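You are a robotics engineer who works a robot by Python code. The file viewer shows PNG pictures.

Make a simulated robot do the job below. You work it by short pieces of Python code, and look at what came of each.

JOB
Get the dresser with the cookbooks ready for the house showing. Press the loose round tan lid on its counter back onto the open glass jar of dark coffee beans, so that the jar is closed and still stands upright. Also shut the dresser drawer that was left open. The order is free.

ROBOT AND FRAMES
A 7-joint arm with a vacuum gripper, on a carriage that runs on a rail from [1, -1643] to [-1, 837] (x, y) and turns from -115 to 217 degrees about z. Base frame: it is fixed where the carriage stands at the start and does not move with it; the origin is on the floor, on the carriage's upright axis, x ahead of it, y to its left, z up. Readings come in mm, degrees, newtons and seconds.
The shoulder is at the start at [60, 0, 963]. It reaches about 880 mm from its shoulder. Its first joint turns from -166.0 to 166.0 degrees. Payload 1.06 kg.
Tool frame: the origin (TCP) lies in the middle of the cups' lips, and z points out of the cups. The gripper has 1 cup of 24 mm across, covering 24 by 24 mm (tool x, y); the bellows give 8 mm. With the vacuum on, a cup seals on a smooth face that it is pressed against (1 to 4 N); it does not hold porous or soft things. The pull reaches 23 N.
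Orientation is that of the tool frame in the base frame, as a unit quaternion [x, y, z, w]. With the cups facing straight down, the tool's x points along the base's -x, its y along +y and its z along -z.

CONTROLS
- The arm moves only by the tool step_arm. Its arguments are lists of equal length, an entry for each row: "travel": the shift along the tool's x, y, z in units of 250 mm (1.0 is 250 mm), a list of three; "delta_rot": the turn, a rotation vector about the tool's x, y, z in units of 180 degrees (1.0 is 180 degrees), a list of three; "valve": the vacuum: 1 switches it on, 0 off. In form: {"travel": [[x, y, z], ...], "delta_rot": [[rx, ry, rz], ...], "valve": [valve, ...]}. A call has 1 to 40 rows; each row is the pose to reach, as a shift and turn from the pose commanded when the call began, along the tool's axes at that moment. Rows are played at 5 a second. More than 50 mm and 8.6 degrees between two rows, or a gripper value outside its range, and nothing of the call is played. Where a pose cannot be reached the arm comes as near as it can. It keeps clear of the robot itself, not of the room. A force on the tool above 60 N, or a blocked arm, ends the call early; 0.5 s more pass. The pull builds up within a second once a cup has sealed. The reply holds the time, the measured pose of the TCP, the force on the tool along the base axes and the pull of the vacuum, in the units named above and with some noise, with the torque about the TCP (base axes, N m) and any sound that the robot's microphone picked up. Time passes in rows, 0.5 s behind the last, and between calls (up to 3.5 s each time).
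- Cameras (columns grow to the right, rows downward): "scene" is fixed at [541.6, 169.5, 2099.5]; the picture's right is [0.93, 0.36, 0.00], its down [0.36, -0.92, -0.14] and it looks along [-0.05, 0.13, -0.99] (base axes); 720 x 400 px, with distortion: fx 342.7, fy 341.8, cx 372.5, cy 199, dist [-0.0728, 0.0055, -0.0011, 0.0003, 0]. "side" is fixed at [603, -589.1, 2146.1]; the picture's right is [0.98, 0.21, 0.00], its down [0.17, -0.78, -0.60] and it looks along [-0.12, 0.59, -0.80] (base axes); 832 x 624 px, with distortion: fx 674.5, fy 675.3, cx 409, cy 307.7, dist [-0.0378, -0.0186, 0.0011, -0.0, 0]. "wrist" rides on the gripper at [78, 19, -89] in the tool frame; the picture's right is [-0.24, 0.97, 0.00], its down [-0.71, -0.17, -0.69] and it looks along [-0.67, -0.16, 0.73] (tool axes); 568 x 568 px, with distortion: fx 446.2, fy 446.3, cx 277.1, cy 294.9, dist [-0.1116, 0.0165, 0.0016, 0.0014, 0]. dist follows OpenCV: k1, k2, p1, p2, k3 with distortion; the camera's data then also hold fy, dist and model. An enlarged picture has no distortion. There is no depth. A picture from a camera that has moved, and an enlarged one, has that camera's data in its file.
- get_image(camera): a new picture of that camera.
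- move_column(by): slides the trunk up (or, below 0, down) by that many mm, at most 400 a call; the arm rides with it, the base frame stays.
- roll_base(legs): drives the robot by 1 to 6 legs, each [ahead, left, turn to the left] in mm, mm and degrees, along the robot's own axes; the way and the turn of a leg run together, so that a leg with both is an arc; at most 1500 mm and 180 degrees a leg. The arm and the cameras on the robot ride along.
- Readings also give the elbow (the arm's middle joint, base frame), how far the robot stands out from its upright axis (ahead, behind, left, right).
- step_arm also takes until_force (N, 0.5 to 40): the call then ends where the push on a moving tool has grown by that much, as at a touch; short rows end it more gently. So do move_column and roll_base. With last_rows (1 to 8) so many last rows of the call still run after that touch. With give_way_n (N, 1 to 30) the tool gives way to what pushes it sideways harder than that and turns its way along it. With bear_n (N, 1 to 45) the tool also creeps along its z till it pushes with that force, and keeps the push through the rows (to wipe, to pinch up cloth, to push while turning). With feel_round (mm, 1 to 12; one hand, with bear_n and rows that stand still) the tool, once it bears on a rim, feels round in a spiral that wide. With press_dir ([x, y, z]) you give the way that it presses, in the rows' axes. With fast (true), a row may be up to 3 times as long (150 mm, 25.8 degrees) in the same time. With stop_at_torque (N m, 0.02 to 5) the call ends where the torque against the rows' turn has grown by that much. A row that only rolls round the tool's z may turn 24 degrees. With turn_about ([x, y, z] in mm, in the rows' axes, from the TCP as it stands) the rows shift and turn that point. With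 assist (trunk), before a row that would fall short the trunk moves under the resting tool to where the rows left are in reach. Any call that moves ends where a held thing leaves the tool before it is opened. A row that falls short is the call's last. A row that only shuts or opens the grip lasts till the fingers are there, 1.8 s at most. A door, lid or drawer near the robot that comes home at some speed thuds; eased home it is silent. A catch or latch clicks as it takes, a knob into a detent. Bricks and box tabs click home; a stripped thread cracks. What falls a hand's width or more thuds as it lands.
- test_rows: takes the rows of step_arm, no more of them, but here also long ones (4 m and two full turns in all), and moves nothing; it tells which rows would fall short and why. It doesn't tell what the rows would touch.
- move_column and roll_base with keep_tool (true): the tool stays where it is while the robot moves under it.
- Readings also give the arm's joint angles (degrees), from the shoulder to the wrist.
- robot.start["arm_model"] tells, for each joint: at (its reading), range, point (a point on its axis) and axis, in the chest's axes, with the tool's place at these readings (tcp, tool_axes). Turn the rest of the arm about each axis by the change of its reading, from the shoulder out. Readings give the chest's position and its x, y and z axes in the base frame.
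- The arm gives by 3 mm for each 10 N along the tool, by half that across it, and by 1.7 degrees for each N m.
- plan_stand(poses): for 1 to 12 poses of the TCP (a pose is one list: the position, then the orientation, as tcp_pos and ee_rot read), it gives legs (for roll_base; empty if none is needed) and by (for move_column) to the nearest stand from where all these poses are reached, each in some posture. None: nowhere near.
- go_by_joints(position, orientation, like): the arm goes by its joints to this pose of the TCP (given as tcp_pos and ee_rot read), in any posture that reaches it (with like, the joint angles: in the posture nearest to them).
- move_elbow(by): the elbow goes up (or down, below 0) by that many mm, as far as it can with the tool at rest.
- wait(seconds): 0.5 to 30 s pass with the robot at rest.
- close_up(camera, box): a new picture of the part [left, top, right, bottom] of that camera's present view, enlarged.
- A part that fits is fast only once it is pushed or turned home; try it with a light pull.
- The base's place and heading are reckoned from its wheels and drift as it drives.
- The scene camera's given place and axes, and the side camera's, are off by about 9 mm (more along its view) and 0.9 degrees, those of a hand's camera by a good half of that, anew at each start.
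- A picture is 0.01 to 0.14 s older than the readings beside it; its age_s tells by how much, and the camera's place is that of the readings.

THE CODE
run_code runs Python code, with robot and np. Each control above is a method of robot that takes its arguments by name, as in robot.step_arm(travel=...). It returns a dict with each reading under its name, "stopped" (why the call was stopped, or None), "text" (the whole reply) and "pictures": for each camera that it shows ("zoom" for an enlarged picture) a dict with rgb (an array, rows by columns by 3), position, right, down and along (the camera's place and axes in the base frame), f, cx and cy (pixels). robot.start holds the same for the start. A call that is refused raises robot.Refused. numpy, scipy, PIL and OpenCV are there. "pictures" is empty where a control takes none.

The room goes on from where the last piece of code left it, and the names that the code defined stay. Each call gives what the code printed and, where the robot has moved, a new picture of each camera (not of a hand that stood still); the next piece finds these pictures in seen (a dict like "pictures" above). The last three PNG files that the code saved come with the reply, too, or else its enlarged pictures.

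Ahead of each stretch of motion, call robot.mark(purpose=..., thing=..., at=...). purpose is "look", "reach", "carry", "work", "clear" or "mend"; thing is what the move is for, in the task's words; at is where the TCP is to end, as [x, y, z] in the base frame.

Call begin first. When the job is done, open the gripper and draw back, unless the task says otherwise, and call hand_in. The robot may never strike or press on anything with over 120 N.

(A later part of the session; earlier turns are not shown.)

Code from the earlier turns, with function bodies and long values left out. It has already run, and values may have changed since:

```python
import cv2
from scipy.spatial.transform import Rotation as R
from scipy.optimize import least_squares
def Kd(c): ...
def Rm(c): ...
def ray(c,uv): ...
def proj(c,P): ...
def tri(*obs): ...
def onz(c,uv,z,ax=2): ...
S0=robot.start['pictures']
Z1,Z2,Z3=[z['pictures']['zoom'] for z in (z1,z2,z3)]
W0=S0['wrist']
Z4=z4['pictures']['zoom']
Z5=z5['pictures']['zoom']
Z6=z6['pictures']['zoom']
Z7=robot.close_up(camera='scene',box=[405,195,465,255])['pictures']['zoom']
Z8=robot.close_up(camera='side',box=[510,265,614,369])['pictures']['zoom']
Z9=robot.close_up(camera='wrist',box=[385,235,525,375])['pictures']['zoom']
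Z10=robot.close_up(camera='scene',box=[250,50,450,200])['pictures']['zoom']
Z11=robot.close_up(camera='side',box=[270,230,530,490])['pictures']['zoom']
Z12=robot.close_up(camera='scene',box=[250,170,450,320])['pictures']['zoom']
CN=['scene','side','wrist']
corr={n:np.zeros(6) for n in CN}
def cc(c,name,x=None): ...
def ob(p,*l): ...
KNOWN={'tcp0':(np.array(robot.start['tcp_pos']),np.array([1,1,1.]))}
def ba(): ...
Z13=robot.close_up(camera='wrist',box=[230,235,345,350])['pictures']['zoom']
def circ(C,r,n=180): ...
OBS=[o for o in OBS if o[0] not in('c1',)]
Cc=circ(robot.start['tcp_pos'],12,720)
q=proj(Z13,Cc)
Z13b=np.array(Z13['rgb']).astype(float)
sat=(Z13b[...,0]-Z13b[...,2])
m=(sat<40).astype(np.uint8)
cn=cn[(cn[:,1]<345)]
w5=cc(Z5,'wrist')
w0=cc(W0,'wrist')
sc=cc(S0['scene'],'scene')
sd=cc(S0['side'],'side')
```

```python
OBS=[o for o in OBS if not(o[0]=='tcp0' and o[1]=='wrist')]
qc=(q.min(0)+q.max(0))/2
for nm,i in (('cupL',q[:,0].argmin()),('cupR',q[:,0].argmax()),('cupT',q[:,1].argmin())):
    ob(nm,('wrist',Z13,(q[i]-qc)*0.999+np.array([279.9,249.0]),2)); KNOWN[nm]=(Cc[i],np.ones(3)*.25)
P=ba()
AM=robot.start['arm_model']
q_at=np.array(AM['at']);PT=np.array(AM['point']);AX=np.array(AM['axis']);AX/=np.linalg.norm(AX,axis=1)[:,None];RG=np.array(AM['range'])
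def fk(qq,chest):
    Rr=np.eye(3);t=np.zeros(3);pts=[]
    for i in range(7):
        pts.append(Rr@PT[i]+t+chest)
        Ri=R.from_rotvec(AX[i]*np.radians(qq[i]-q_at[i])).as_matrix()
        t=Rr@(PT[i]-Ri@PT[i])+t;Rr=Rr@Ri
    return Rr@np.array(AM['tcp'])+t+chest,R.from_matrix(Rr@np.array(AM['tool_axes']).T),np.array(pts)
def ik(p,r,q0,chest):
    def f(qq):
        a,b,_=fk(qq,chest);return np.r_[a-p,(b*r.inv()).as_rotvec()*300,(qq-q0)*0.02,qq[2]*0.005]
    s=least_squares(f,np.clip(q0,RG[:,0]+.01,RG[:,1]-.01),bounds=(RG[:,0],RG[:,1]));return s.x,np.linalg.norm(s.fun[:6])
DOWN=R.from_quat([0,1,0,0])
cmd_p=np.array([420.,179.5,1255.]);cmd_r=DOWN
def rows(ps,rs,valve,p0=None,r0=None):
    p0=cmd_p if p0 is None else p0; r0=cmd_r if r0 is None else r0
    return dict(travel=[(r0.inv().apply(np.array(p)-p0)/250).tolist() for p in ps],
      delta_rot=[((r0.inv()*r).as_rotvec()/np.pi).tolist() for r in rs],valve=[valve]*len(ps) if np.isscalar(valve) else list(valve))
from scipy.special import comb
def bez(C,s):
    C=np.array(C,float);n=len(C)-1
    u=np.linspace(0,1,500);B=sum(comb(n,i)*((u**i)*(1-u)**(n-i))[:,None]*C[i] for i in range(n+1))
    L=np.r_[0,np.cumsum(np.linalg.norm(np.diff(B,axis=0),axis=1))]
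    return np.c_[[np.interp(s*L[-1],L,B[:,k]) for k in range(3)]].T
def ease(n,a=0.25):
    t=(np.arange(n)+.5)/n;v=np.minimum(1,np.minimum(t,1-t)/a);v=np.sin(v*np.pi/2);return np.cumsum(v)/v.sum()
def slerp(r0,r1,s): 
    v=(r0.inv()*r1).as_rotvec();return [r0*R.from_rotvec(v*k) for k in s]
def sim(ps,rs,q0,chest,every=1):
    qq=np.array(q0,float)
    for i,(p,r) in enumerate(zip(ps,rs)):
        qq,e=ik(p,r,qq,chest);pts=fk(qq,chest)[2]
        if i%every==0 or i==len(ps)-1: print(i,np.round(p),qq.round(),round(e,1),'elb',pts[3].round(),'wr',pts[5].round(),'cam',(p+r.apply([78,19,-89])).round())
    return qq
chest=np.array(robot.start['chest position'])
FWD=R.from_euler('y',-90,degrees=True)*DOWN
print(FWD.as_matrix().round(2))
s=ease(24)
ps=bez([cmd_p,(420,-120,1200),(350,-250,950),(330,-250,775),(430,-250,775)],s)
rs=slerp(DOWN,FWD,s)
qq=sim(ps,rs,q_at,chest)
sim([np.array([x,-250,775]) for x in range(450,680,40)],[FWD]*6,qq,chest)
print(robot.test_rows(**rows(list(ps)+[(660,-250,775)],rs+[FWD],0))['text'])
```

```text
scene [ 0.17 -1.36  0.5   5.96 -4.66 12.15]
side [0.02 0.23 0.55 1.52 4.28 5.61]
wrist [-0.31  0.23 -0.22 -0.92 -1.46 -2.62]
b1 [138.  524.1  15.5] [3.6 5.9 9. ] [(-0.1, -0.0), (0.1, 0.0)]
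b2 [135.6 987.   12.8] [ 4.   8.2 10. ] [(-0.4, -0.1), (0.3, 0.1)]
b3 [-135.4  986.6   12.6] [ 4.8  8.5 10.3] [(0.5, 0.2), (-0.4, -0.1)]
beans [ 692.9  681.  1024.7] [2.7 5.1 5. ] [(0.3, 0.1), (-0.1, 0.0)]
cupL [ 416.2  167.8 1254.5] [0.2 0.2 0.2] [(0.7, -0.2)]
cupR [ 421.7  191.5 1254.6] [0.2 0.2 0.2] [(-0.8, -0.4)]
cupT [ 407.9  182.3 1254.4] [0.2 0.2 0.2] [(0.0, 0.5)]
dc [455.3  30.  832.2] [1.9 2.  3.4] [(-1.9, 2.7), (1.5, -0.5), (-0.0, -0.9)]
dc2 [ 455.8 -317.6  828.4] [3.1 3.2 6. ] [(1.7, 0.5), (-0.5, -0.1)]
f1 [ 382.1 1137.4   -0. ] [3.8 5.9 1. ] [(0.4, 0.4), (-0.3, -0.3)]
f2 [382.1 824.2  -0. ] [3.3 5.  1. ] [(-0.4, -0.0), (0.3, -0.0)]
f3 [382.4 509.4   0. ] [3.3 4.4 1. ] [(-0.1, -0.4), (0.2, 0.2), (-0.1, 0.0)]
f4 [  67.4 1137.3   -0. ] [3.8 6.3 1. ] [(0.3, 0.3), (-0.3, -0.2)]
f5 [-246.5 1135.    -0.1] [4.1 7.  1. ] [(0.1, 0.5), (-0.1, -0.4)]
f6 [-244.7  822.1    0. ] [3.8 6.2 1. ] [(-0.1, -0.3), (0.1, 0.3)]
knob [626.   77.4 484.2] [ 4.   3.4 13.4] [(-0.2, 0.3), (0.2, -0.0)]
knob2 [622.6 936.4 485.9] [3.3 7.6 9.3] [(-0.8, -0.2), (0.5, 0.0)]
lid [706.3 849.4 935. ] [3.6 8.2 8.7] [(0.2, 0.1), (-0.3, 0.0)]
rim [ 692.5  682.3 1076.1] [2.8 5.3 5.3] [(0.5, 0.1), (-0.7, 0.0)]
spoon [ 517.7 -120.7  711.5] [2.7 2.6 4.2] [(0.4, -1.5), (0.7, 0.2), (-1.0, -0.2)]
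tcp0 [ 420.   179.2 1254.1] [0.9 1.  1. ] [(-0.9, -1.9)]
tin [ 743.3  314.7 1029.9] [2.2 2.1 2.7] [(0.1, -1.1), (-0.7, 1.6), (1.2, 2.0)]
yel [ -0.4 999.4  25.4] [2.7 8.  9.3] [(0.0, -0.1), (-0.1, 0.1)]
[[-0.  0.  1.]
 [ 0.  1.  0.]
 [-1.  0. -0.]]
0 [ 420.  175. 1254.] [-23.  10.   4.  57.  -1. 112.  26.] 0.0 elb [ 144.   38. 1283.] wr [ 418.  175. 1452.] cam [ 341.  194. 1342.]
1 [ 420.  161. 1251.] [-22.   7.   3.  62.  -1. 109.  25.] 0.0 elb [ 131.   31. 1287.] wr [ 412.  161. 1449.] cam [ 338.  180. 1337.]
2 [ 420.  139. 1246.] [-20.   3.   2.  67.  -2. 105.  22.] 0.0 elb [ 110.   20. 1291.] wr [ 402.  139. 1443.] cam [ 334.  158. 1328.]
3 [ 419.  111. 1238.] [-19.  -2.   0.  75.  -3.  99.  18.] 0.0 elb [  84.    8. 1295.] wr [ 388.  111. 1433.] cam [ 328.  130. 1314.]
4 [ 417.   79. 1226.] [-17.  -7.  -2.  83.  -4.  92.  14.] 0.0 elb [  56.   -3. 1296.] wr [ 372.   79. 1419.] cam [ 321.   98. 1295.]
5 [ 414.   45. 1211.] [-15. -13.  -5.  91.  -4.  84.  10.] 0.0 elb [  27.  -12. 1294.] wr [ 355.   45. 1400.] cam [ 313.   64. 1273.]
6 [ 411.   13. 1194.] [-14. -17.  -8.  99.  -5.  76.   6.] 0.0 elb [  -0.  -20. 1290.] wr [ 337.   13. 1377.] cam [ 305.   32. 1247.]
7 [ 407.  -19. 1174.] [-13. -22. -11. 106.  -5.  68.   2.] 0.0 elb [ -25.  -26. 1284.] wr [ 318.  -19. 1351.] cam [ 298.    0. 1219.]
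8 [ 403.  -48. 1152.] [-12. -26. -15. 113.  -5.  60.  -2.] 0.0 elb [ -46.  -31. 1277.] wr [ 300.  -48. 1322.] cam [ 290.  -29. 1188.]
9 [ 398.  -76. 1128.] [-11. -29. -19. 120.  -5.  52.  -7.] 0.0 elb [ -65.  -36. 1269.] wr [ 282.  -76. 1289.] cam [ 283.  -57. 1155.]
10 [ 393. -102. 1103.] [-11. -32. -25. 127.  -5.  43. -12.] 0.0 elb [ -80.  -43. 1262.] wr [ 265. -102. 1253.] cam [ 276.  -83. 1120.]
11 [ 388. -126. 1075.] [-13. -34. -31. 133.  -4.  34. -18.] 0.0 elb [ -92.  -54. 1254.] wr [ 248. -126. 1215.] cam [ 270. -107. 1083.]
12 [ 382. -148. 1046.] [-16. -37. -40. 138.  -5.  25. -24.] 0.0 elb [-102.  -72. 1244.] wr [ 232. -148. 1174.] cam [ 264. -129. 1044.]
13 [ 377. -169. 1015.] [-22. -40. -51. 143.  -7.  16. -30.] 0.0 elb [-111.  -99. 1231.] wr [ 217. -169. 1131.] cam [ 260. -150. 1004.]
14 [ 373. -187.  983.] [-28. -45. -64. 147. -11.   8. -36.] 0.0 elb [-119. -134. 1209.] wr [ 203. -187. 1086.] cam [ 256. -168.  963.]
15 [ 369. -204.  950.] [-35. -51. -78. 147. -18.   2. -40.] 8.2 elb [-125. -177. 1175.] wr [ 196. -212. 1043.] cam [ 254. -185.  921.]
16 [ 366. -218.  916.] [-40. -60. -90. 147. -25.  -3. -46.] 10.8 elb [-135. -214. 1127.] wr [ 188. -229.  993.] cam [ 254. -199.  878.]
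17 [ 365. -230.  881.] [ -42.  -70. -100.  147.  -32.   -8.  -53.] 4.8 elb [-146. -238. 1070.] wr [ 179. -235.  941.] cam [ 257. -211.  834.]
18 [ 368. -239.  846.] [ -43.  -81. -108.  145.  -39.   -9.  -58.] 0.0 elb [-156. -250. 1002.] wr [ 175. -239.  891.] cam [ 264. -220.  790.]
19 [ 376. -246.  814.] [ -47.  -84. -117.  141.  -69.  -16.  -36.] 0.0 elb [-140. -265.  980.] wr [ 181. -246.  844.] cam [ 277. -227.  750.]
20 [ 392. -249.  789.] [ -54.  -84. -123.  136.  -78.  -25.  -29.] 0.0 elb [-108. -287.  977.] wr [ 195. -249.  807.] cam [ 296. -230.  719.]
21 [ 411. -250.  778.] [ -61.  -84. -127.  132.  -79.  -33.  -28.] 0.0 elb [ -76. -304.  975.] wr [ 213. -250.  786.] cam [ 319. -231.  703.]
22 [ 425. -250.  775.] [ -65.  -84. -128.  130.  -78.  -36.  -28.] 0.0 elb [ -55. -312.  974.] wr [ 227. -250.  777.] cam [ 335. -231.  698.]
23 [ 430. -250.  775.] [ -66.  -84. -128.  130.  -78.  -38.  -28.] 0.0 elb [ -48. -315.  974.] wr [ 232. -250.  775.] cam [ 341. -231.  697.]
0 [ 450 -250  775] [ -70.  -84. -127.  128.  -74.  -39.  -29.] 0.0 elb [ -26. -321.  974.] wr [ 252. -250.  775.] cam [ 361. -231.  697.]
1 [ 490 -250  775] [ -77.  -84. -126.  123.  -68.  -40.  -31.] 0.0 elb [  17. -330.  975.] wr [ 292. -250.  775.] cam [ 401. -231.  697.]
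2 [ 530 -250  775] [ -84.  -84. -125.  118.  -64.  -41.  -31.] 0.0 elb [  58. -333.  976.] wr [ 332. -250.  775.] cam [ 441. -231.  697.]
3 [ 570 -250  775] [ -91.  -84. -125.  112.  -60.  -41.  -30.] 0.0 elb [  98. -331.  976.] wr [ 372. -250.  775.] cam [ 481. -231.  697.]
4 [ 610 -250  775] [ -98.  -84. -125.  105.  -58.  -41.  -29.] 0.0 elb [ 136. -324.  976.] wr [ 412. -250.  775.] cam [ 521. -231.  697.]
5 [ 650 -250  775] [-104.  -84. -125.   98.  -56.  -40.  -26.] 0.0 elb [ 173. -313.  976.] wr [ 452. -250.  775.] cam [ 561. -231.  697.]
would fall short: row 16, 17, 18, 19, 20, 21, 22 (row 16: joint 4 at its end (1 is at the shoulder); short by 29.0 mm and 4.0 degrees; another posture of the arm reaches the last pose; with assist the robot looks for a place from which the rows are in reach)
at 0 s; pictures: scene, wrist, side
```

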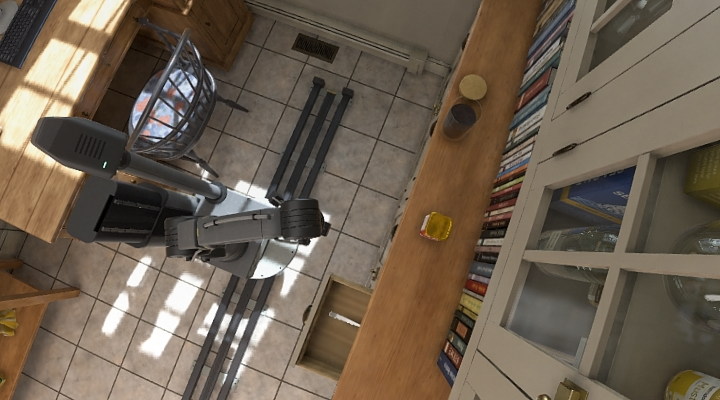

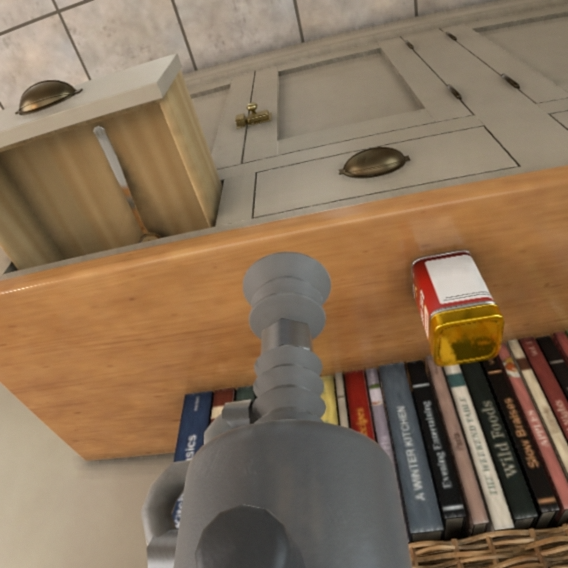

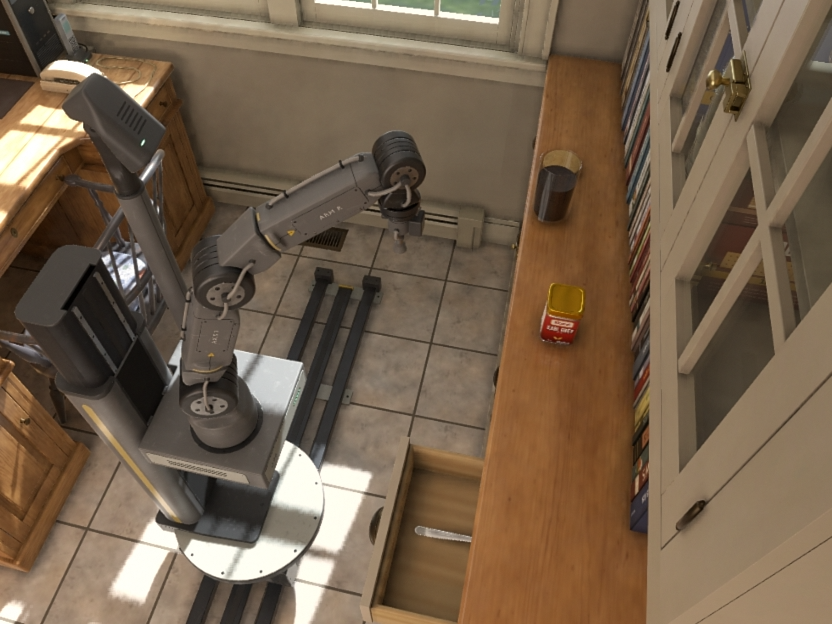

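```python
def ik(p,r,q0,chest):
    def f(qq):
        a,b,_=fk(qq,chest);return np.r_[a-p,(b*r.inv()).as_rotvec()*300,(qq-q0)*0.02,qq[2]*0.03]
    s=least_squares(f,np.clip(q0,RG[:,0]+.01,RG[:,1]-.01),bounds=(RG[:,0],RG[:,1]));return s.x,np.linalg.norm(s.fun[:6])
w5=cc(Z5,'wrist')
print('front bottom corner',onz(w5,(372,96),455.3,0),'opening top corner',onz(w5,(447,431),832),'handle ends',onz(w5,(52,201),455,0),onz(w5,(184,162),455,0))
BY=380;PY=-60;PZ=772
off=np.array([0,BY,0.])
s=ease(20)
ps=bez([cmd_p,(440,-20,1150),(400,PY,950),(360,PY,PZ),(435,PY,PZ)],s)
rs=slerp(DOWN,FWD,s)
qq=sim([cmd_p-off*k for k in (.25,.5,.75,1)],[DOWN]*4,q_at,chest,4)
qq=sim(ps,rs,qq,chest+off)
sim([np.array([x,PY,PZ]) for x in range(450,680,50)],[FWD]*5,qq,chest+off)
print(robot.test_rows(**rows([cmd_p-off]+list(ps-off)+[np.array((660,PY,PZ))-off],[DOWN]+rs+[FWD],0))['text'])
print(robot.plan_stand(poses=[[706,850,930,0,1,0,0],[706,850,1130,0,1,0,0],[692,682,1130,0,1,0,0],[692,682,1080,0,1,0,0]]))
```

```text
front bottom corner [455.3  31.3 708. ] opening top corner [655.9  29.6 832. ] handle ends [ 455.  -202.   752.6] [ 455.  -100.   747.9]
0 [ 420.   84. 1255.] [-14.   4.  -1.  64.   0. 112.  13.] 0.0 elb [ 119.   14. 1290.] wr [ 420.   85. 1453.] cam [ 342.  104. 1344.]
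3 [ 420. -200. 1255.] [ 27.  13.  -4.  53.   1. 114. -30.] 0.0 elb [ 158.  -51. 1277.] wr [ 420. -200. 1453.] cam [ 342. -182. 1344.]
0 [ 420.  175. 1252.] [ 29.  13.  -2.  54.   1. 113. -30.] 0.0 elb [ 155.  327. 1278.] wr [ 418.  175. 1450.] cam [ 341.  194. 1340.]
1 [ 422.  160. 1244.] [ 31.  12.  -1.  57.   2. 109. -32.] 0.0 elb [ 149.  326. 1279.] wr [ 410.  160. 1442.] cam [ 339.  179. 1329.]
2 [ 423.  139. 1231.] [ 35.  11.  -1.  61.   4. 103. -34.] 0.0 elb [ 140.  324. 1281.] wr [ 398.  139. 1427.] cam [ 335.  158. 1309.]
3 [ 425.  114. 1212.] [ 39.   9.  -1.  66.   8.  95. -38.] 0.0 elb [ 131.  323. 1283.] wr [ 383.  114. 1405.] cam [ 330.  133. 1282.]
4 [ 425.   87. 1188.] [ 43.   9.  -1.  72.  12.  87. -43.] 0.0 elb [ 123.  321. 1284.] wr [ 365.   87. 1377.] cam [ 324.  106. 1249.]
5 [ 424.   63. 1162.] [ 47.   8.  -1.  78.  17.  78. -49.] 0.0 elb [ 117.  319. 1285.] wr [ 347.   63. 1344.] cam [ 318.   82. 1213.]
6 [ 422.   41. 1134.] [ 51.   8.  -1.  84.  24.  71. -56.] 0.0 elb [ 113.  315. 1285.] wr [ 328.   41. 1308.] cam [ 311.   60. 1174.]
7 [ 420.   21. 1103.] [ 55.   9.  -1.  90.  31.  64. -65.] 0.0 elb [ 111.  309. 1284.] wr [ 309.   21. 1268.] cam [ 305.   40. 1134.]
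8 [ 417.    4. 1072.] [ 58.  10.  -0.  95.  40.  58. -75.] 0.0 elb [ 111.  299. 1282.] wr [ 291.    4. 1225.] cam [ 300.   23. 1091.]
9 [ 413.  -10. 1039.] [ 62.  13.   0. 100.  50.  54. -87.] 0.0 elb [ 112.  285. 1277.] wr [ 273.  -10. 1179.] cam [ 295.    9. 1047.]
10 [ 409.  -22. 1006.] [  65.   16.    1.  103.   61.   53. -100.] 0.0 elb [ 115.  266. 1271.] wr [ 256.  -22. 1132.] cam [ 290.   -3. 1002.]
11 [404. -33. 972.] [  67.   20.    1.  106.   71.   53. -113.] 0.0 elb [ 119.  243. 1260.] wr [ 240.  -33. 1083.] cam [287. -14. 957.]
12 [401. -41. 937.] [  69.   26.    1.  108.   81.   55. -125.] 0.0 elb [ 123.  216. 1245.] wr [ 227.  -41. 1032.] cam [285. -22. 911.]
13 [397. -48. 902.] [  71.   32.    1.  109.   89.   59. -136.] 0.0 elb [ 128.  186. 1225.] wr [215. -48. 980.] cam [285. -29. 865.]
14 [395. -53. 867.] [  73.   39.    1.  108.   95.   65. -145.] 0.0 elb [ 132.  155. 1197.] wr [206. -53. 926.] cam [287. -34. 819.]
15 [396. -57. 832.] [  73.   46.    2.  106.  100.   70. -152.] 0.0 elb [ 138.  126. 1164.] wr [202. -57. 873.] cam [293. -38. 774.]
16 [402. -59. 800.] [  73.   54.    2.  103.  103.   75. -157.] 0.0 elb [ 145.  104. 1128.] wr [205. -59. 825.] cam [303. -40. 734.]
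17 [415. -60. 779.] [  72.   59.    2.   99.  106.   79. -160.] 0.0 elb [ 156.   92. 1099.] wr [217. -60. 790.] cam [321. -41. 706.]
18 [429. -60. 772.] [  70.   62.    2.   96.  108.   80. -160.] 0.0 elb [ 166.   89. 1085.] wr [231. -60. 775.] cam [339. -41. 696.]
19 [435. -60. 772.] [  69.   63.    1.   96.  110.   81. -160.] 0.0 elb [ 172.   90. 1081.] wr [237. -60. 772.] cam [346. -41. 694.]
0 [450 -60 772] [  67.   63.    1.   94.  111.   81. -159.] 0.0 elb [ 181.   92. 1079.] wr [252. -60. 772.] cam [361. -41. 694.]
1 [500 -60 772] [  63.   65.    2.   89.  115.   77. -157.] 0.0 elb [ 207.  100. 1068.] wr [302. -60. 772.] cam [411. -41. 694.]
2 [550 -60 772] [  58.   68.    2.   82.  119.   73. -155.] 0.0 elb [ 232.  110. 1053.] wr [352. -60. 772.] cam [461. -41. 694.]
3 [600 -60 772] [  53.   71.    2.   73.  121.   68. -151.] 0.0 elb [ 256.  120. 1034.] wr [402. -60. 772.] cam [511. -41. 694.]
4 [650 -60 772] [  49.   76.    1.   62.  123.   63. -147.] 0.0 elb [ 278.  131. 1007.] wr [452. -60. 772.] cam [561. -41. 694.]
every row is in reach
{'stopped': None, 'text': 'legs: None\nby: None', 'legs': None, 'by': None, 'pictures': {}}
at 0 s; pictures: scene, wrist, side
```

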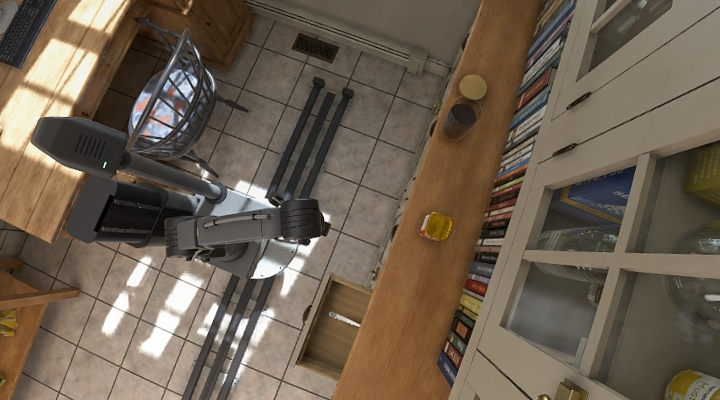

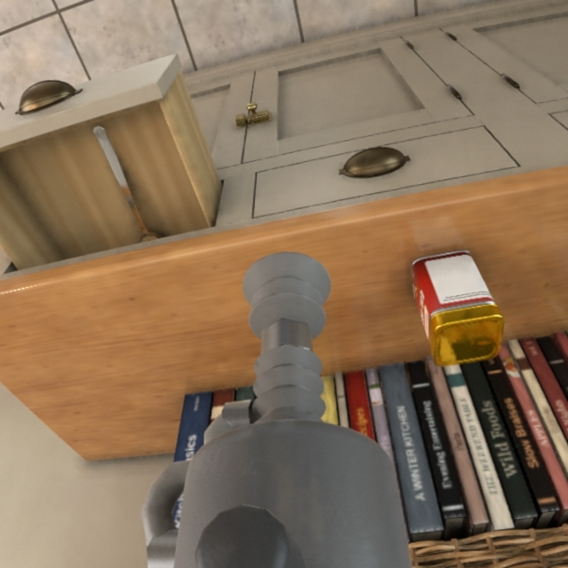

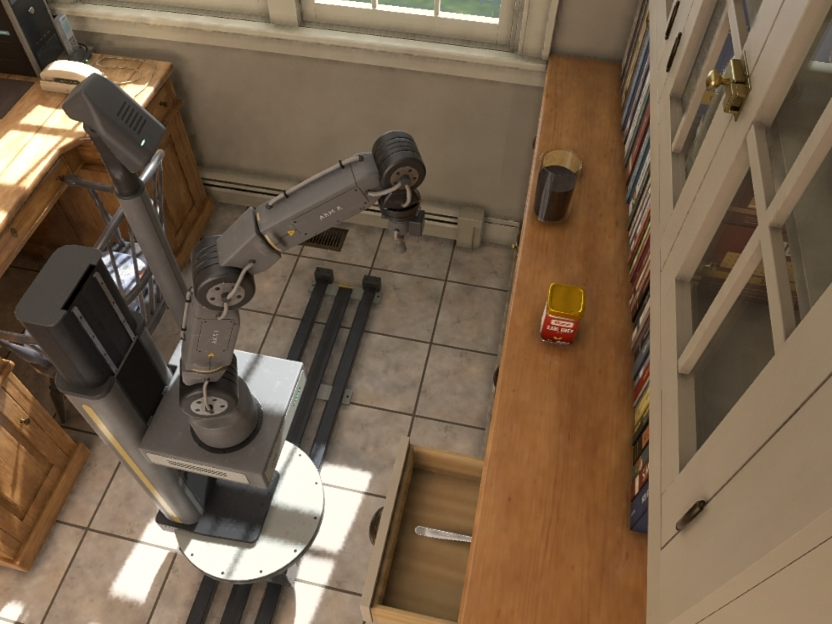

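```python
for dz in (150,200,220):
  for by in (740,770,800):
    ch=np.array([0,by,962+dz]);out=[]
    for p in [(706,850,930),(706,850,1130),(692,682,1130),(692,682,1080)]:
        qq=np.array([0,60,0,40,0,80,0.])
        for k in range(3): qq,e=ik(np.array(p),DOWN,qq,ch)
        out.append((int(qq[1]),int(qq[3]),int(qq[5]),round(float(e),1)))
    print(dz,by,out)
print(robot.plan_stand(poses=[[706,80,930,0,1,0,0],[706,80,1130,0,1,0,0],[692,-88,1130,0,1,0,0],[692,-88,1080,0,1,0,0]])['text'])
```

```text
150 740 [(65, 45, 69, 0.0), (65, 12, 101, 5.9), (53, 34, 91, 0.0), (52, 44, 82, 0.0)]
150 770 [(64, 47, 68, 0.0), (65, 12, 102, 2.4), (55, 31, 93, 0.0), (53, 42, 83, 0.0)]
150 800 [(63, 49, 67, 0.0), (64, 12, 102, 0.0), (58, 25, 95, 0.0), (55, 39, 85, 0.0)]
200 740 [(70, 44, 65, 0.0), (61, 28, 90, 0.0), (52, 44, 82, 0.0), (53, 50, 75, 0.0)]
200 770 [(68, 47, 63, 0.0), (58, 33, 88, 0.0), (53, 42, 83, 0.0), (54, 48, 76, 0.0)]
200 800 [(67, 48, 63, 0.0), (57, 35, 86, 0.0), (55, 39, 85, 0.0), (56, 46, 77, 0.0)]
220 740 [(72, 43, 63, 0.0), (60, 33, 86, 0.0), (52, 47, 79, 0.0), (54, 52, 73, 0.0)]
220 770 [(70, 46, 62, 0.0), (58, 37, 84, 0.0), (53, 45, 80, 0.0), (55, 50, 73, 0.0)]
220 800 [(70, 48, 61, 0.0), (57, 39, 83, 0.0), (55, 42, 81, 0.0), (56, 48, 74, 0.0)]
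legs: None
by: None
at 0 s; pictures: scene, wrist, side
```

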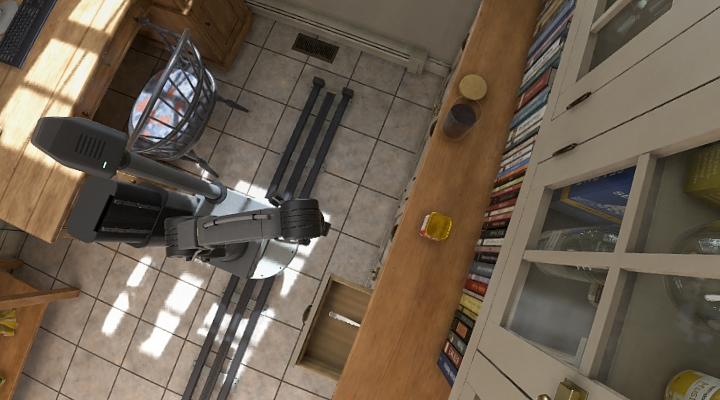

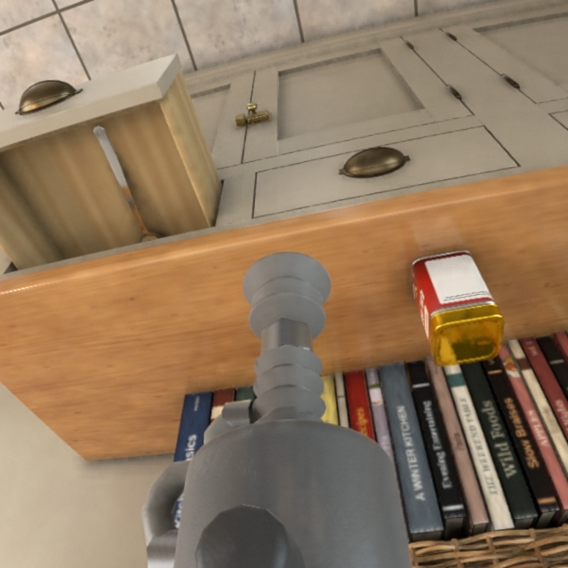

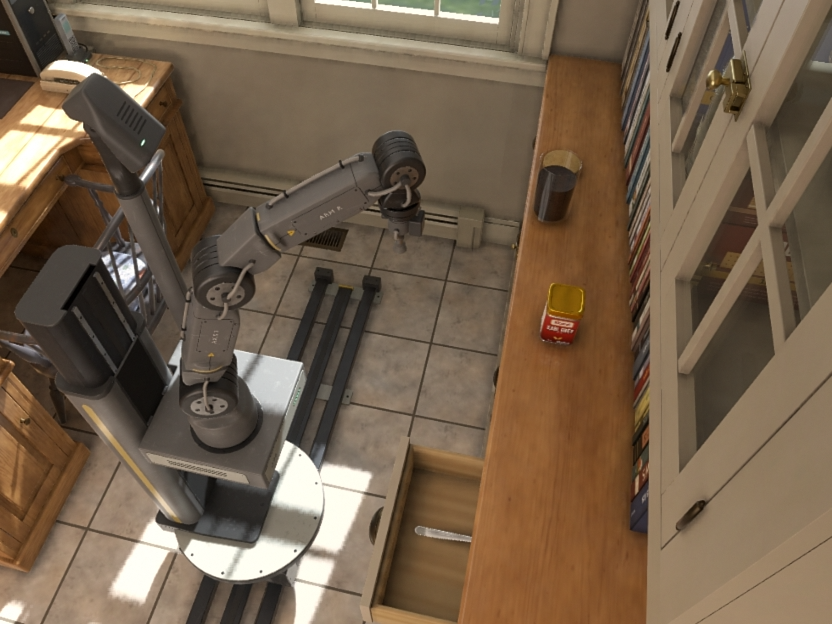

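```python
off2=np.array([0,770,200.])
pp=[np.array(p)-off2 for p in [(600,850,1150),(706,850,1000),(706,850,930),(706,850,1110),(692,682,1125),(692,682,1075)]]
print(robot.test_rows(**rows(pp,[DOWN]*len(pp),0))['text'])
for p in [(706,850,930),(706,850,1110),(692,682,1125),(692,682,1080),(650,682,1080)]:
    print(p,robot.plan_stand(poses=[list(p)+[0,1,0,0]])['text'].replace('\n',' '),'|',robot.plan_stand(poses=[[p[0],p[1]-770,p[2],0,1,0,0]])['text'].replace('\n',' '))
```

```text
every row is in reach
(706, 850, 930) legs: [[-0.6, 825.7, 0.0]] by: 200.0 | legs: [[-0.1, 75.7, 0.0]] by: 200.0
(706, 850, 1110) legs: None by: None | legs: None by: None
(692, 682, 1125) legs: None by: None | legs: None by: None
(692, 682, 1080) legs: [[-0.4, 600.7, 0.0]] by: 200.0 | legs: [] by: 200.0
(650, 682, 1080) legs: [[-0.4, 600.7, 0.0]] by: 200.0 | legs: [] by: 200.0
at 0 s; pictures: scene, wrist, side
```

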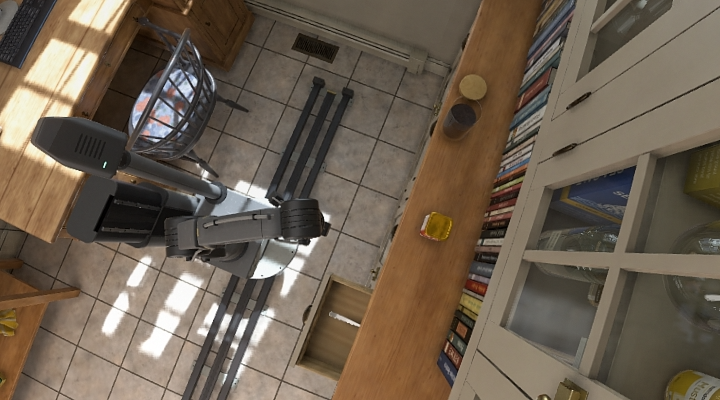

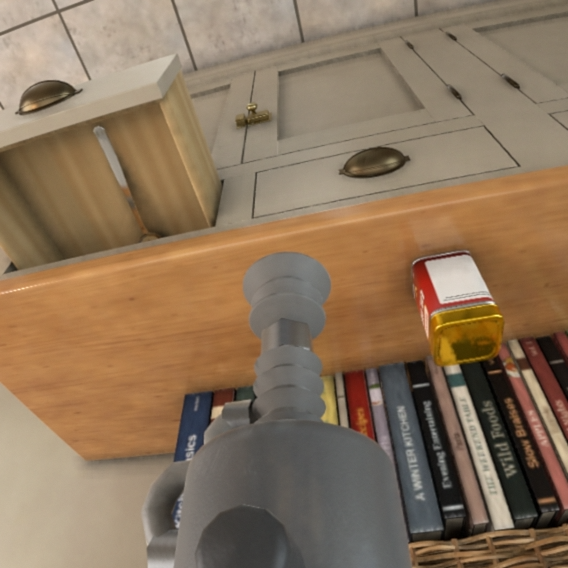

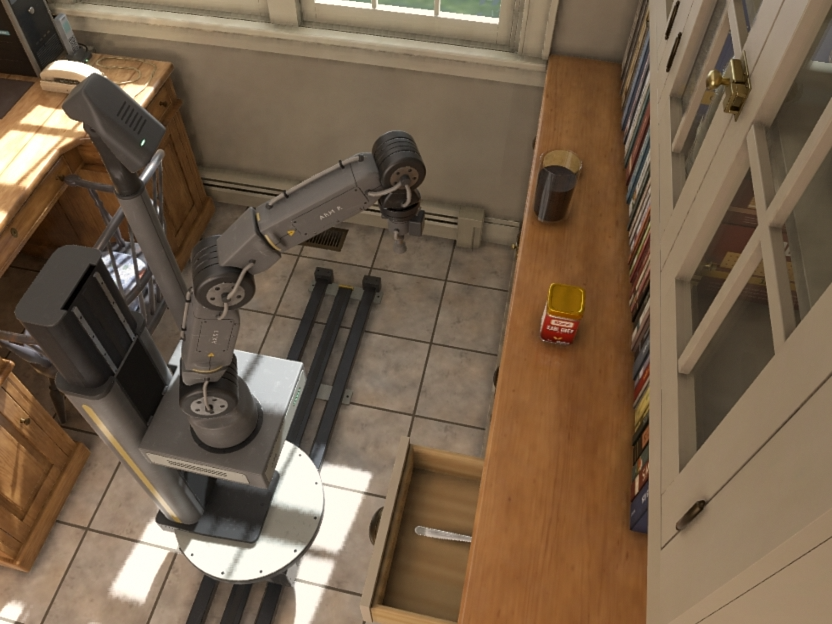

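```python
robot.mark(purpose='reach',thing='open dresser drawer',at=[435,PY,PZ])
r=robot.roll_base(legs=[[0,375,0]],keep_tool=True)
print(r['text'])
cmd_p=np.array(r['tcp_pos']);cmd_r=R.from_quat(r['ee_rot'])
FW2=FWD*R.from_euler('z',35,degrees=True)
s=ease(20)
ps=bez([cmd_p,(440,-20,1150),(400,PY,950),(360,PY,PZ),(435,PY,PZ)],s)
rs=slerp(cmd_r,FW2,s)
sim(ps,rs,r['joint angles'],np.array(r['chest position']),4)
print(robot.test_rows(**rows(list(ps)+[np.array((665,PY,PZ))],rs+[FW2],0))['text'])
```

```text
t: 8.0
tcp_pos: [420.1, 179.1, 1254.4]
ee_rot: [-0.001, 1.0, 0.0, 0.0]
force: [-0.1, -0.2, 0.4]
ft_torque: [0.02, -0.05, -0.05]
pull: 0.0
joint angles: [14.2, 13.0, -20.1, 53.5, 4.9, 114.2, -31.8]
elbow: [161.2, 332.2, 1280.9]
trunk travel left (down, up): [-370.0, 220.0]
robot x, y, heading: [-1.6, 373.0, -0.2]
stands out: [473.0, 223.0, 673.0, 2227.0]
chest position: [-0.0, 374.4, 962.3]
chest axes: [[1.0, 0.0007, -0.0001], [-0.0007, 1.0, 0.0002], [0.0001, -0.0002, 1.0]]
0 [ 421.  174. 1252.] [ 23.  12.  -8.  55.   3. 113. -30.] 0.0 elb [ 155.  328. 1278.] wr [ 418.  173. 1450.] cam [ 341.  193. 1340.]
4 [ 425.   87. 1188.] [ 44.  10.  -1.  70.  16.  90. -38.] 0.0 elb [ 128.  309. 1282.] wr [ 366.   71. 1376.] cam [ 326.  107. 1252.]
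8 [ 417.    4. 1072.] [ 59.  13.  -0.  91.  41.  67. -61.] 0.0 elb [ 117.  278. 1276.] wr [ 292.  -21. 1223.] cam [ 303.   31. 1099.]
12 [400. -41. 937.] [ 70.  28.   1. 105.  76.  61. -98.] 0.0 elb [ 125.  199. 1238.] wr [ 227.  -63. 1030.] cam [288.  -2. 926.]
16 [402. -59. 800.] [  73.   54.    2.  102.  101.   76. -124.] 0.0 elb [ 144.   97. 1127.] wr [205. -66. 824.] cam [304.  -4. 756.]
19 [435. -60. 772.] [  69.   62.    1.   97.  110.   81. -126.] 0.0 elb [ 172.   85. 1084.] wr [237. -60. 772.] cam [346.   0. 719.]
every row is in reach
at 8 s; pictures: scene, wrist, side
```

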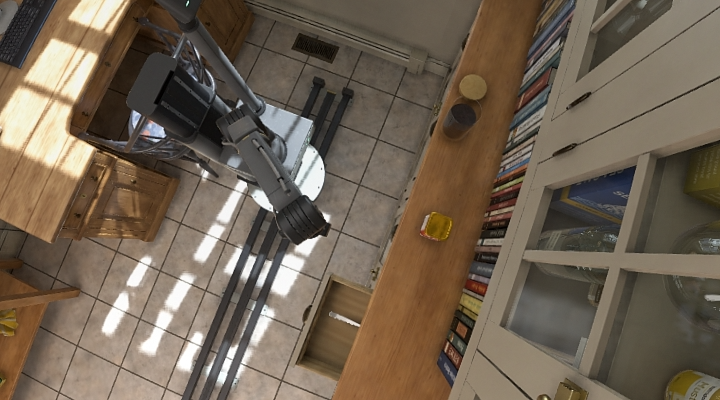

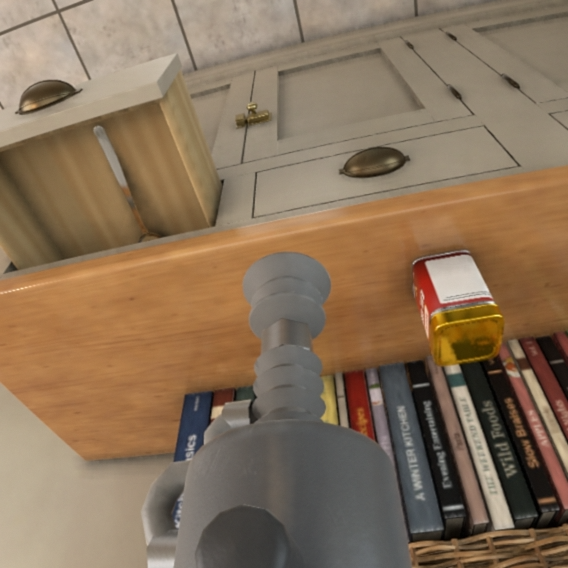

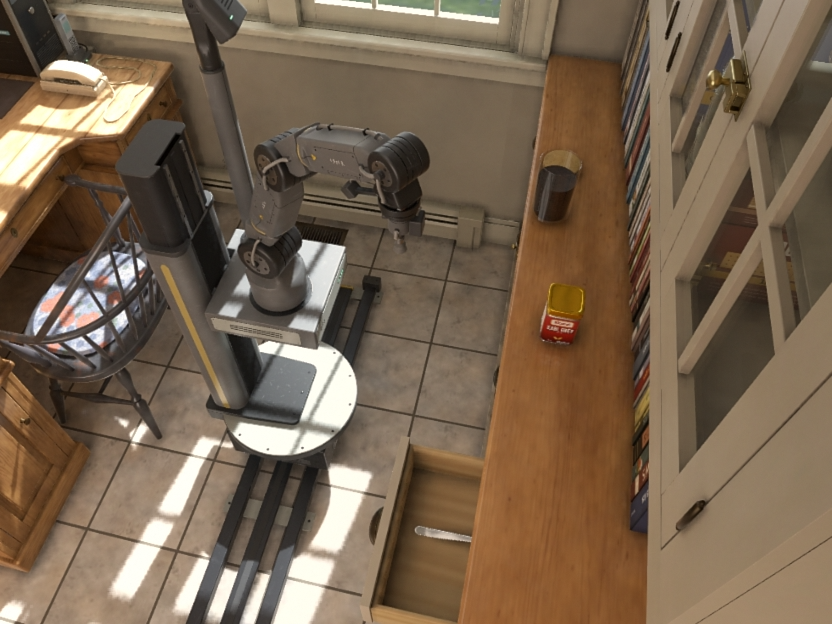

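```python
def go(ps,rs,valve,**kw):
    global cmd_p,cmd_r,r
    r=robot.step_arm(**rows(ps,rs,valve),**kw)
    if r['stopped'] is None and not any(k in kw for k in('bear_n','give_way_n')):
        cmd_p=np.array(ps[-1],float);cmd_r=rs[-1]
    else:
        cmd_p=np.array(r['tcp_pos'],float);cmd_r=R.from_quat(r['ee_rot'])
    print(r['text']);print('stopped:',r['stopped'])
    return r
go(ps,rs,0)
print(cmd_p,(cmd_r.inv()*R.from_quat(r['ee_rot'])).as_rotvec(degrees=True))
def zoom_at(cam,Pt,half):
    c=cc(S0[cam],cam);u,v=proj(c,Pt)[0]
    return robot.close_up(camera=cam,box=[int(u-half),int(v-half),int(u+half),int(v+half)])['pictures']['zoom']
T1=np.array(r['tcp_pos'])
Z14=zoom_at('scene',T1,35);Z15=zoom_at('side',T1,55)
print(proj(cc(Z14,'scene'),T1),proj(cc(Z15,'side'),T1))
```

```text
t: 12.2
tcp_pos: [436.0, -60.0, 773.5]
ee_rot: [0.213, 0.675, 0.212, 0.674]
force: [-0.2, 0.7, -0.2]
ft_torque: [0.0, -0.04, -0.03]
pull: 0.0
joint angles: [63.9, 62.1, -4.8, 97.1, 113.9, 85.2, -124.2]
elbow: [194.1, 97.5, 1084.5]
joints allow a turn about the tool's z of: [300.0, -50.0]
trunk travel left (down, up): [-370.0, 220.0]
robot x, y, heading: [-1.7, 373.0, -0.2]
stands out: [435.0, 223.0, 673.0, 2227.0]
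chest position: [1.5, 374.8, 961.3]
chest axes: [[1.0, 0.0007, -0.0001], [-0.0007, 1.0, 0.0], [0.0001, 0.0, 1.0]]
stopped: None
[435. -60. 772.] [ 0.1016331   0.05290684 -0.02612236]
[[365.88286723 196.79835503]] [[420.53939363 312.86068224]]
at 12 s; pictures: scene, wrist, side, 038_zoom.png, 039_zoom.png
```

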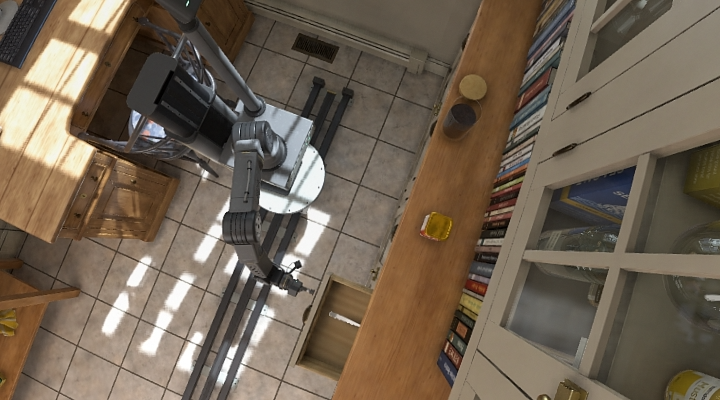

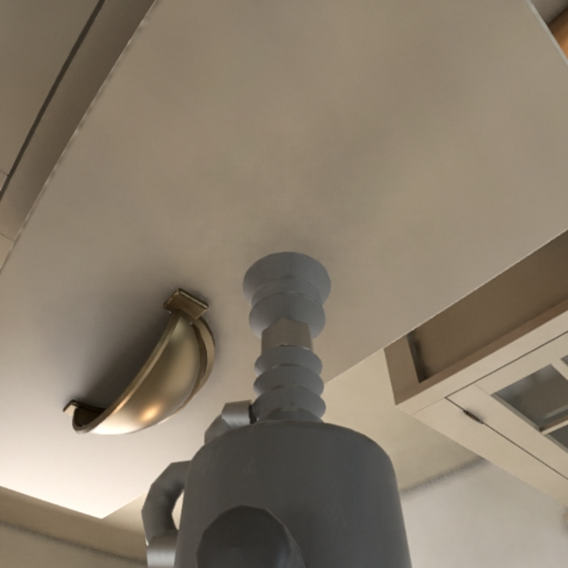

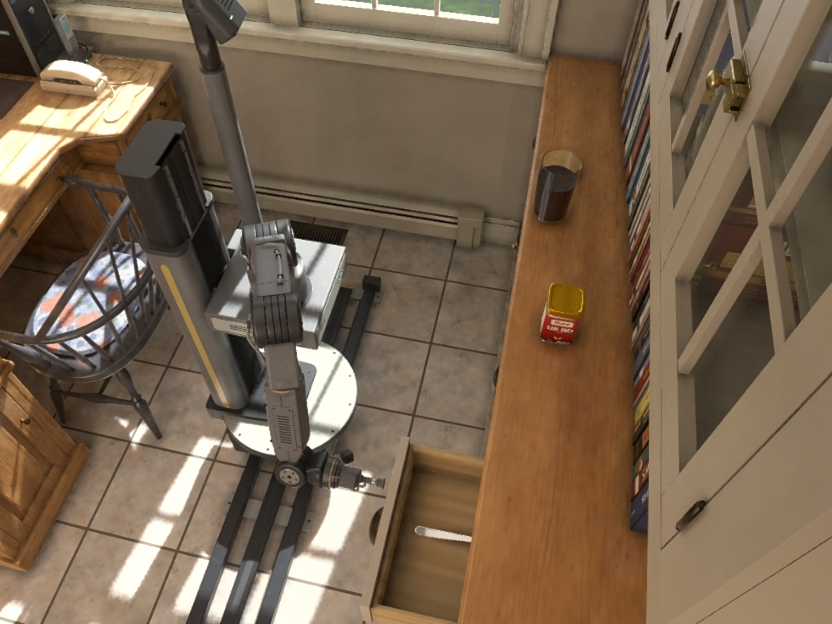

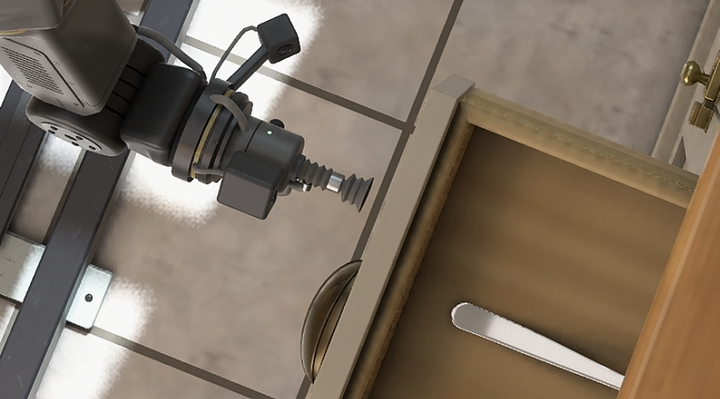

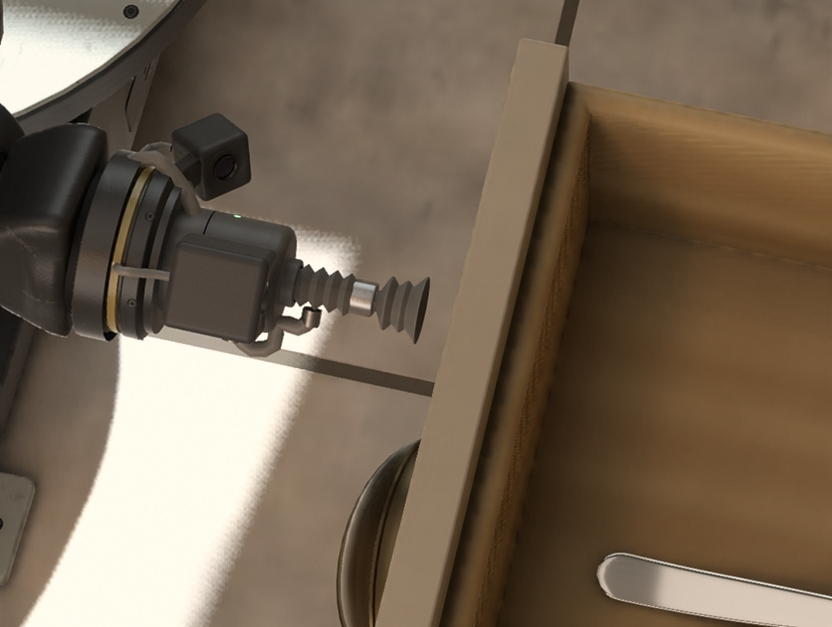

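```python
ob('tcp1',('scene',Z14,(366,194.5),1.5),('side',Z15,(422.5,310),1.5));KNOWN['tcp1']=(T1,np.ones(3))
W1=seen['wrist']
robot.mark(purpose='work',thing='open dresser drawer',at=[660,PY,PZ])
xs=[440,450,460,490,525,560,595,625,640,644]+list(np.arange(647,678,2.5))
go([np.array([x,PY,PZ]) for x in xs],[FW2]*len(xs),0,until_force=18)
Z16=zoom_at('side',r['tcp_pos'],90)
```

```text
t: 23.4
tcp_pos: [660.5, -61.5, 773.4]
ee_rot: [0.215, 0.675, 0.21, 0.674]
force: [-6.0, 0.8, 1.3]
ft_torque: [0.03, 0.05, 0.0]
pull: 0.1
joint angles: [49.0, 76.2, 3.3, 61.5, 122.2, 60.8, -112.3]
elbow: [276.5, 127.2, 1003.9]
joints allow a turn about the tool's z of: [290.0, -80.0]
trunk travel left (down, up): [-369.0, 221.0]
robot x, y, heading: [-1.7, 373.0, -0.1]
stands out: [653.0, 223.0, 673.0, 2227.0]
chest position: [1.0, 374.9, 961.3]
chest axes: [[1.0, 0.0009, 0.0005], [-0.0009, 1.0, -0.0001], [-0.0005, 0.0001, 1.0]]
heard: thud
stopped in row 21: the force on the tool changed by as much as was asked; the commanded pose now lies on the row's line, as far along as the tool got
stopped: stopped in row 21: the force on the tool changed by as much as was asked; the commanded pose now lies on the row's line, as far along as the tool got
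at 23 s; pictures: scene, wrist, side, 042_zoom.png
```

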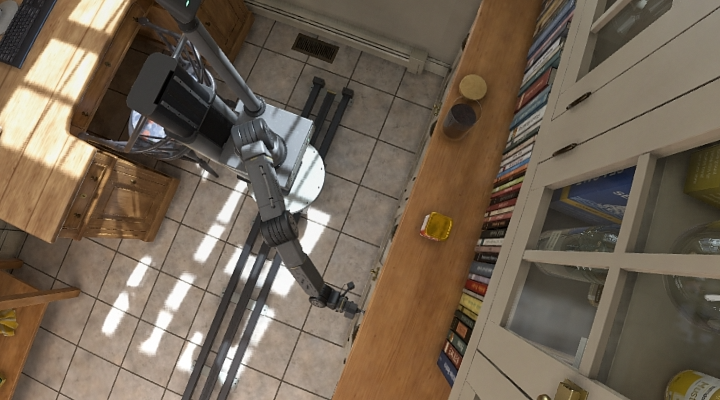

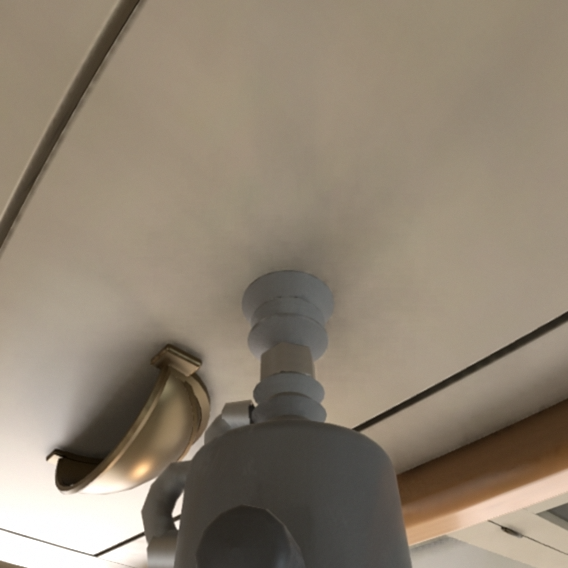

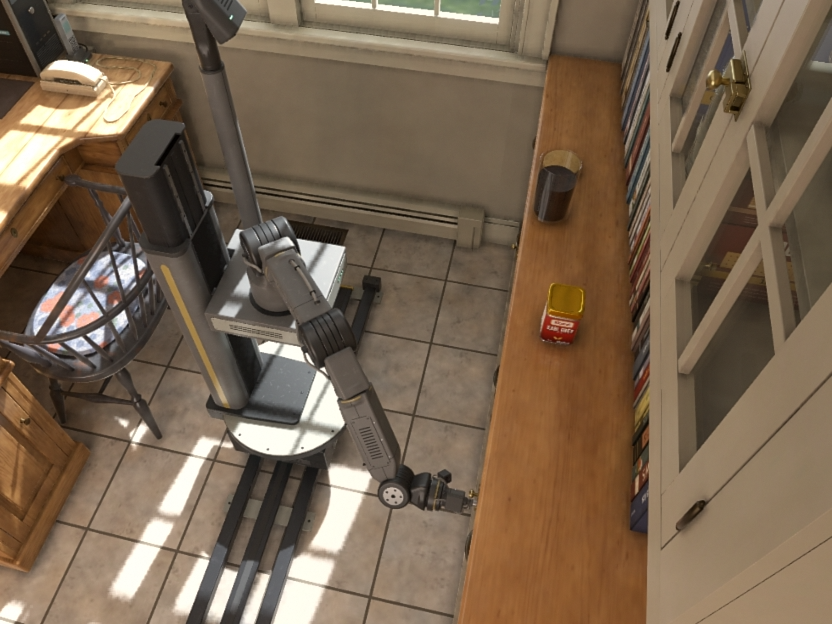

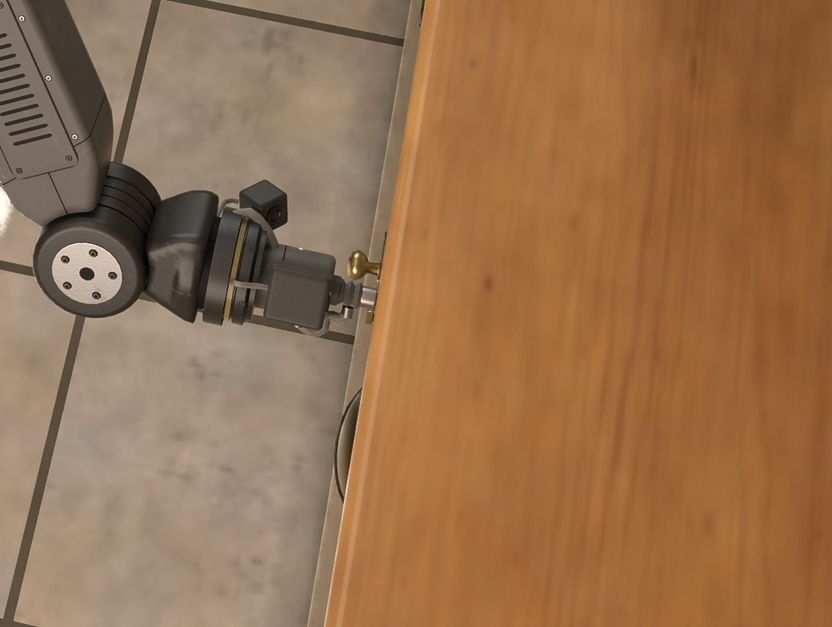

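```python
cmd_p=np.array([660.5,PY,PZ]);cmd_r=FW2
s=ease(20)
TP=np.array([530,330,950.])
ps=bez([cmd_p,(470,PY,PZ),(420,PY,830),(480,180,930),TP],s)
sr=np.clip((s-0.08)/0.92,0,1)
rs=slerp(cmd_r,DOWN,sr)
sim(ps,rs,r['joint angles'],np.array(r['chest position']),1)
print(max(np.linalg.norm(np.diff(ps,axis=0),axis=1)),max((a.inv()*b).magnitude() for a,b in zip(rs,rs[1:]))*57.3)
print(robot.test_rows(**rows(ps,rs,0))['text'])
```

```text
0 [655. -60. 772.] [  49.   76.    2.   63.  123.   63. -112.] 0.0 elb [ 280.  128. 1008.] wr [457. -60. 772.] cam [566.   0. 719.]
1 [639. -60. 772.] [  49.   74.    1.   67.  124.   65. -114.] 0.0 elb [ 276.  126. 1018.] wr [441. -60. 772.] cam [550.   0. 719.]
2 [614. -60. 774.] [  51.   71.    0.   72.  123.   68. -115.] 0.0 elb [ 267.  122. 1032.] wr [416. -60. 774.] cam [525.   1. 721.]
3 [582. -59. 777.] [  53.   66.   -2.   79.  118.   67. -116.] 0.0 elb [ 254.  122. 1060.] wr [385. -64. 795.] cam [487.  -2. 730.]
4 [548. -55. 783.] [  55.   61.   -2.   86.  112.   66. -116.] 0.0 elb [ 237.  124. 1091.] wr [354. -65. 821.] cam [447.  -3. 745.]
5 [516. -45. 794.] [  57.   54.   -3.   93.  105.   63. -116.] 0.0 elb [ 220.  131. 1124.] wr [327. -60. 852.] cam [410.   2. 765.]
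6 [490. -27. 811.] [  57.   47.   -3.  100.   99.   59. -115.] 0.0 elb [ 204.  148. 1159.] wr [308. -46. 887.] cam [380.  16. 791.]
7 [475.  -1. 829.] [  57.   40.   -2.  106.   93.   54. -113.] 0.0 elb [ 191.  172. 1192.] wr [303. -23. 924.] cam [362.  38. 819.]
8 [469.  29. 847.] [  55.   33.   -2.  111.   87.   49. -108.] 0.0 elb [ 181.  202. 1220.] wr [308.   5. 960.] cam [354.  65. 847.]
9 [468.  61. 864.] [  52.   27.   -1.  115.   80.   44. -101.] 0.0 elb [ 173.  232. 1241.] wr [320.  36. 992.] cam [353.  93. 874.]
10 [471.  93. 879.] [ 47.  21.  -1. 117.  70.  39. -90.] 0.0 elb [ 165.  262. 1257.] wr [ 337.   68. 1022.] cam [356. 122. 900.]
11 [476. 125. 892.] [ 42.  17.  -1. 118.  58.  36. -77.] 0.0 elb [ 158.  287. 1268.] wr [ 358.  101. 1050.] cam [363. 151. 924.]
12 [482. 158. 905.] [ 36.  14.  -1. 118.  44.  35. -61.] 0.0 elb [ 153.  308. 1275.] wr [ 381.  135. 1074.] cam [372. 182. 947.]
13 [489. 191. 916.] [ 29.  12.  -1. 116.  30.  37. -44.] 0.0 elb [ 151.  323. 1278.] wr [ 407.  171. 1095.] cam [384. 213. 968.]
14 [498. 224. 926.] [ 23.  11.  -1. 113.  18.  42. -31.] 0.0 elb [ 154.  334. 1279.] wr [ 435.  207. 1113.] cam [397. 244. 988.]
15 [507. 256. 935.] [ 18.  12.  -0. 109.  10.  48. -20.] 0.0 elb [ 162.  342. 1277.] wr [ 463.  244. 1128.] cam [ 413.  276. 1006.]
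16 [516. 286. 942.] [ 13.  14.   0. 105.   5.  54. -13.] 0.0 elb [ 175.  349. 1274.] wr [ 490.  278. 1138.] cam [ 428.  305. 1021.]
17 [523. 310. 947.] [  9.  16.   0. 101.   2.  60.  -8.] 0.0 elb [ 188.  355. 1269.] wr [ 511.  306. 1144.] cam [ 440.  328. 1031.]
18 [528. 325. 949.] [ 7. 18.  0. 98.  0. 63. -6.] 0.0 elb [ 198.  359. 1265.] wr [ 525.  324. 1147.] cam [ 449.  344. 1037.]
19 [530. 330. 950.] [ 6. 19.  0. 97. -0. 65. -5.] 0.0 elb [ 201.  361. 1263.] wr [ 530.  330. 1148.] cam [ 452.  349. 1039.]
35.55530104007186 6.312224043486437
every row is in reach
at 23 s; pictures: scene, wrist, side
```

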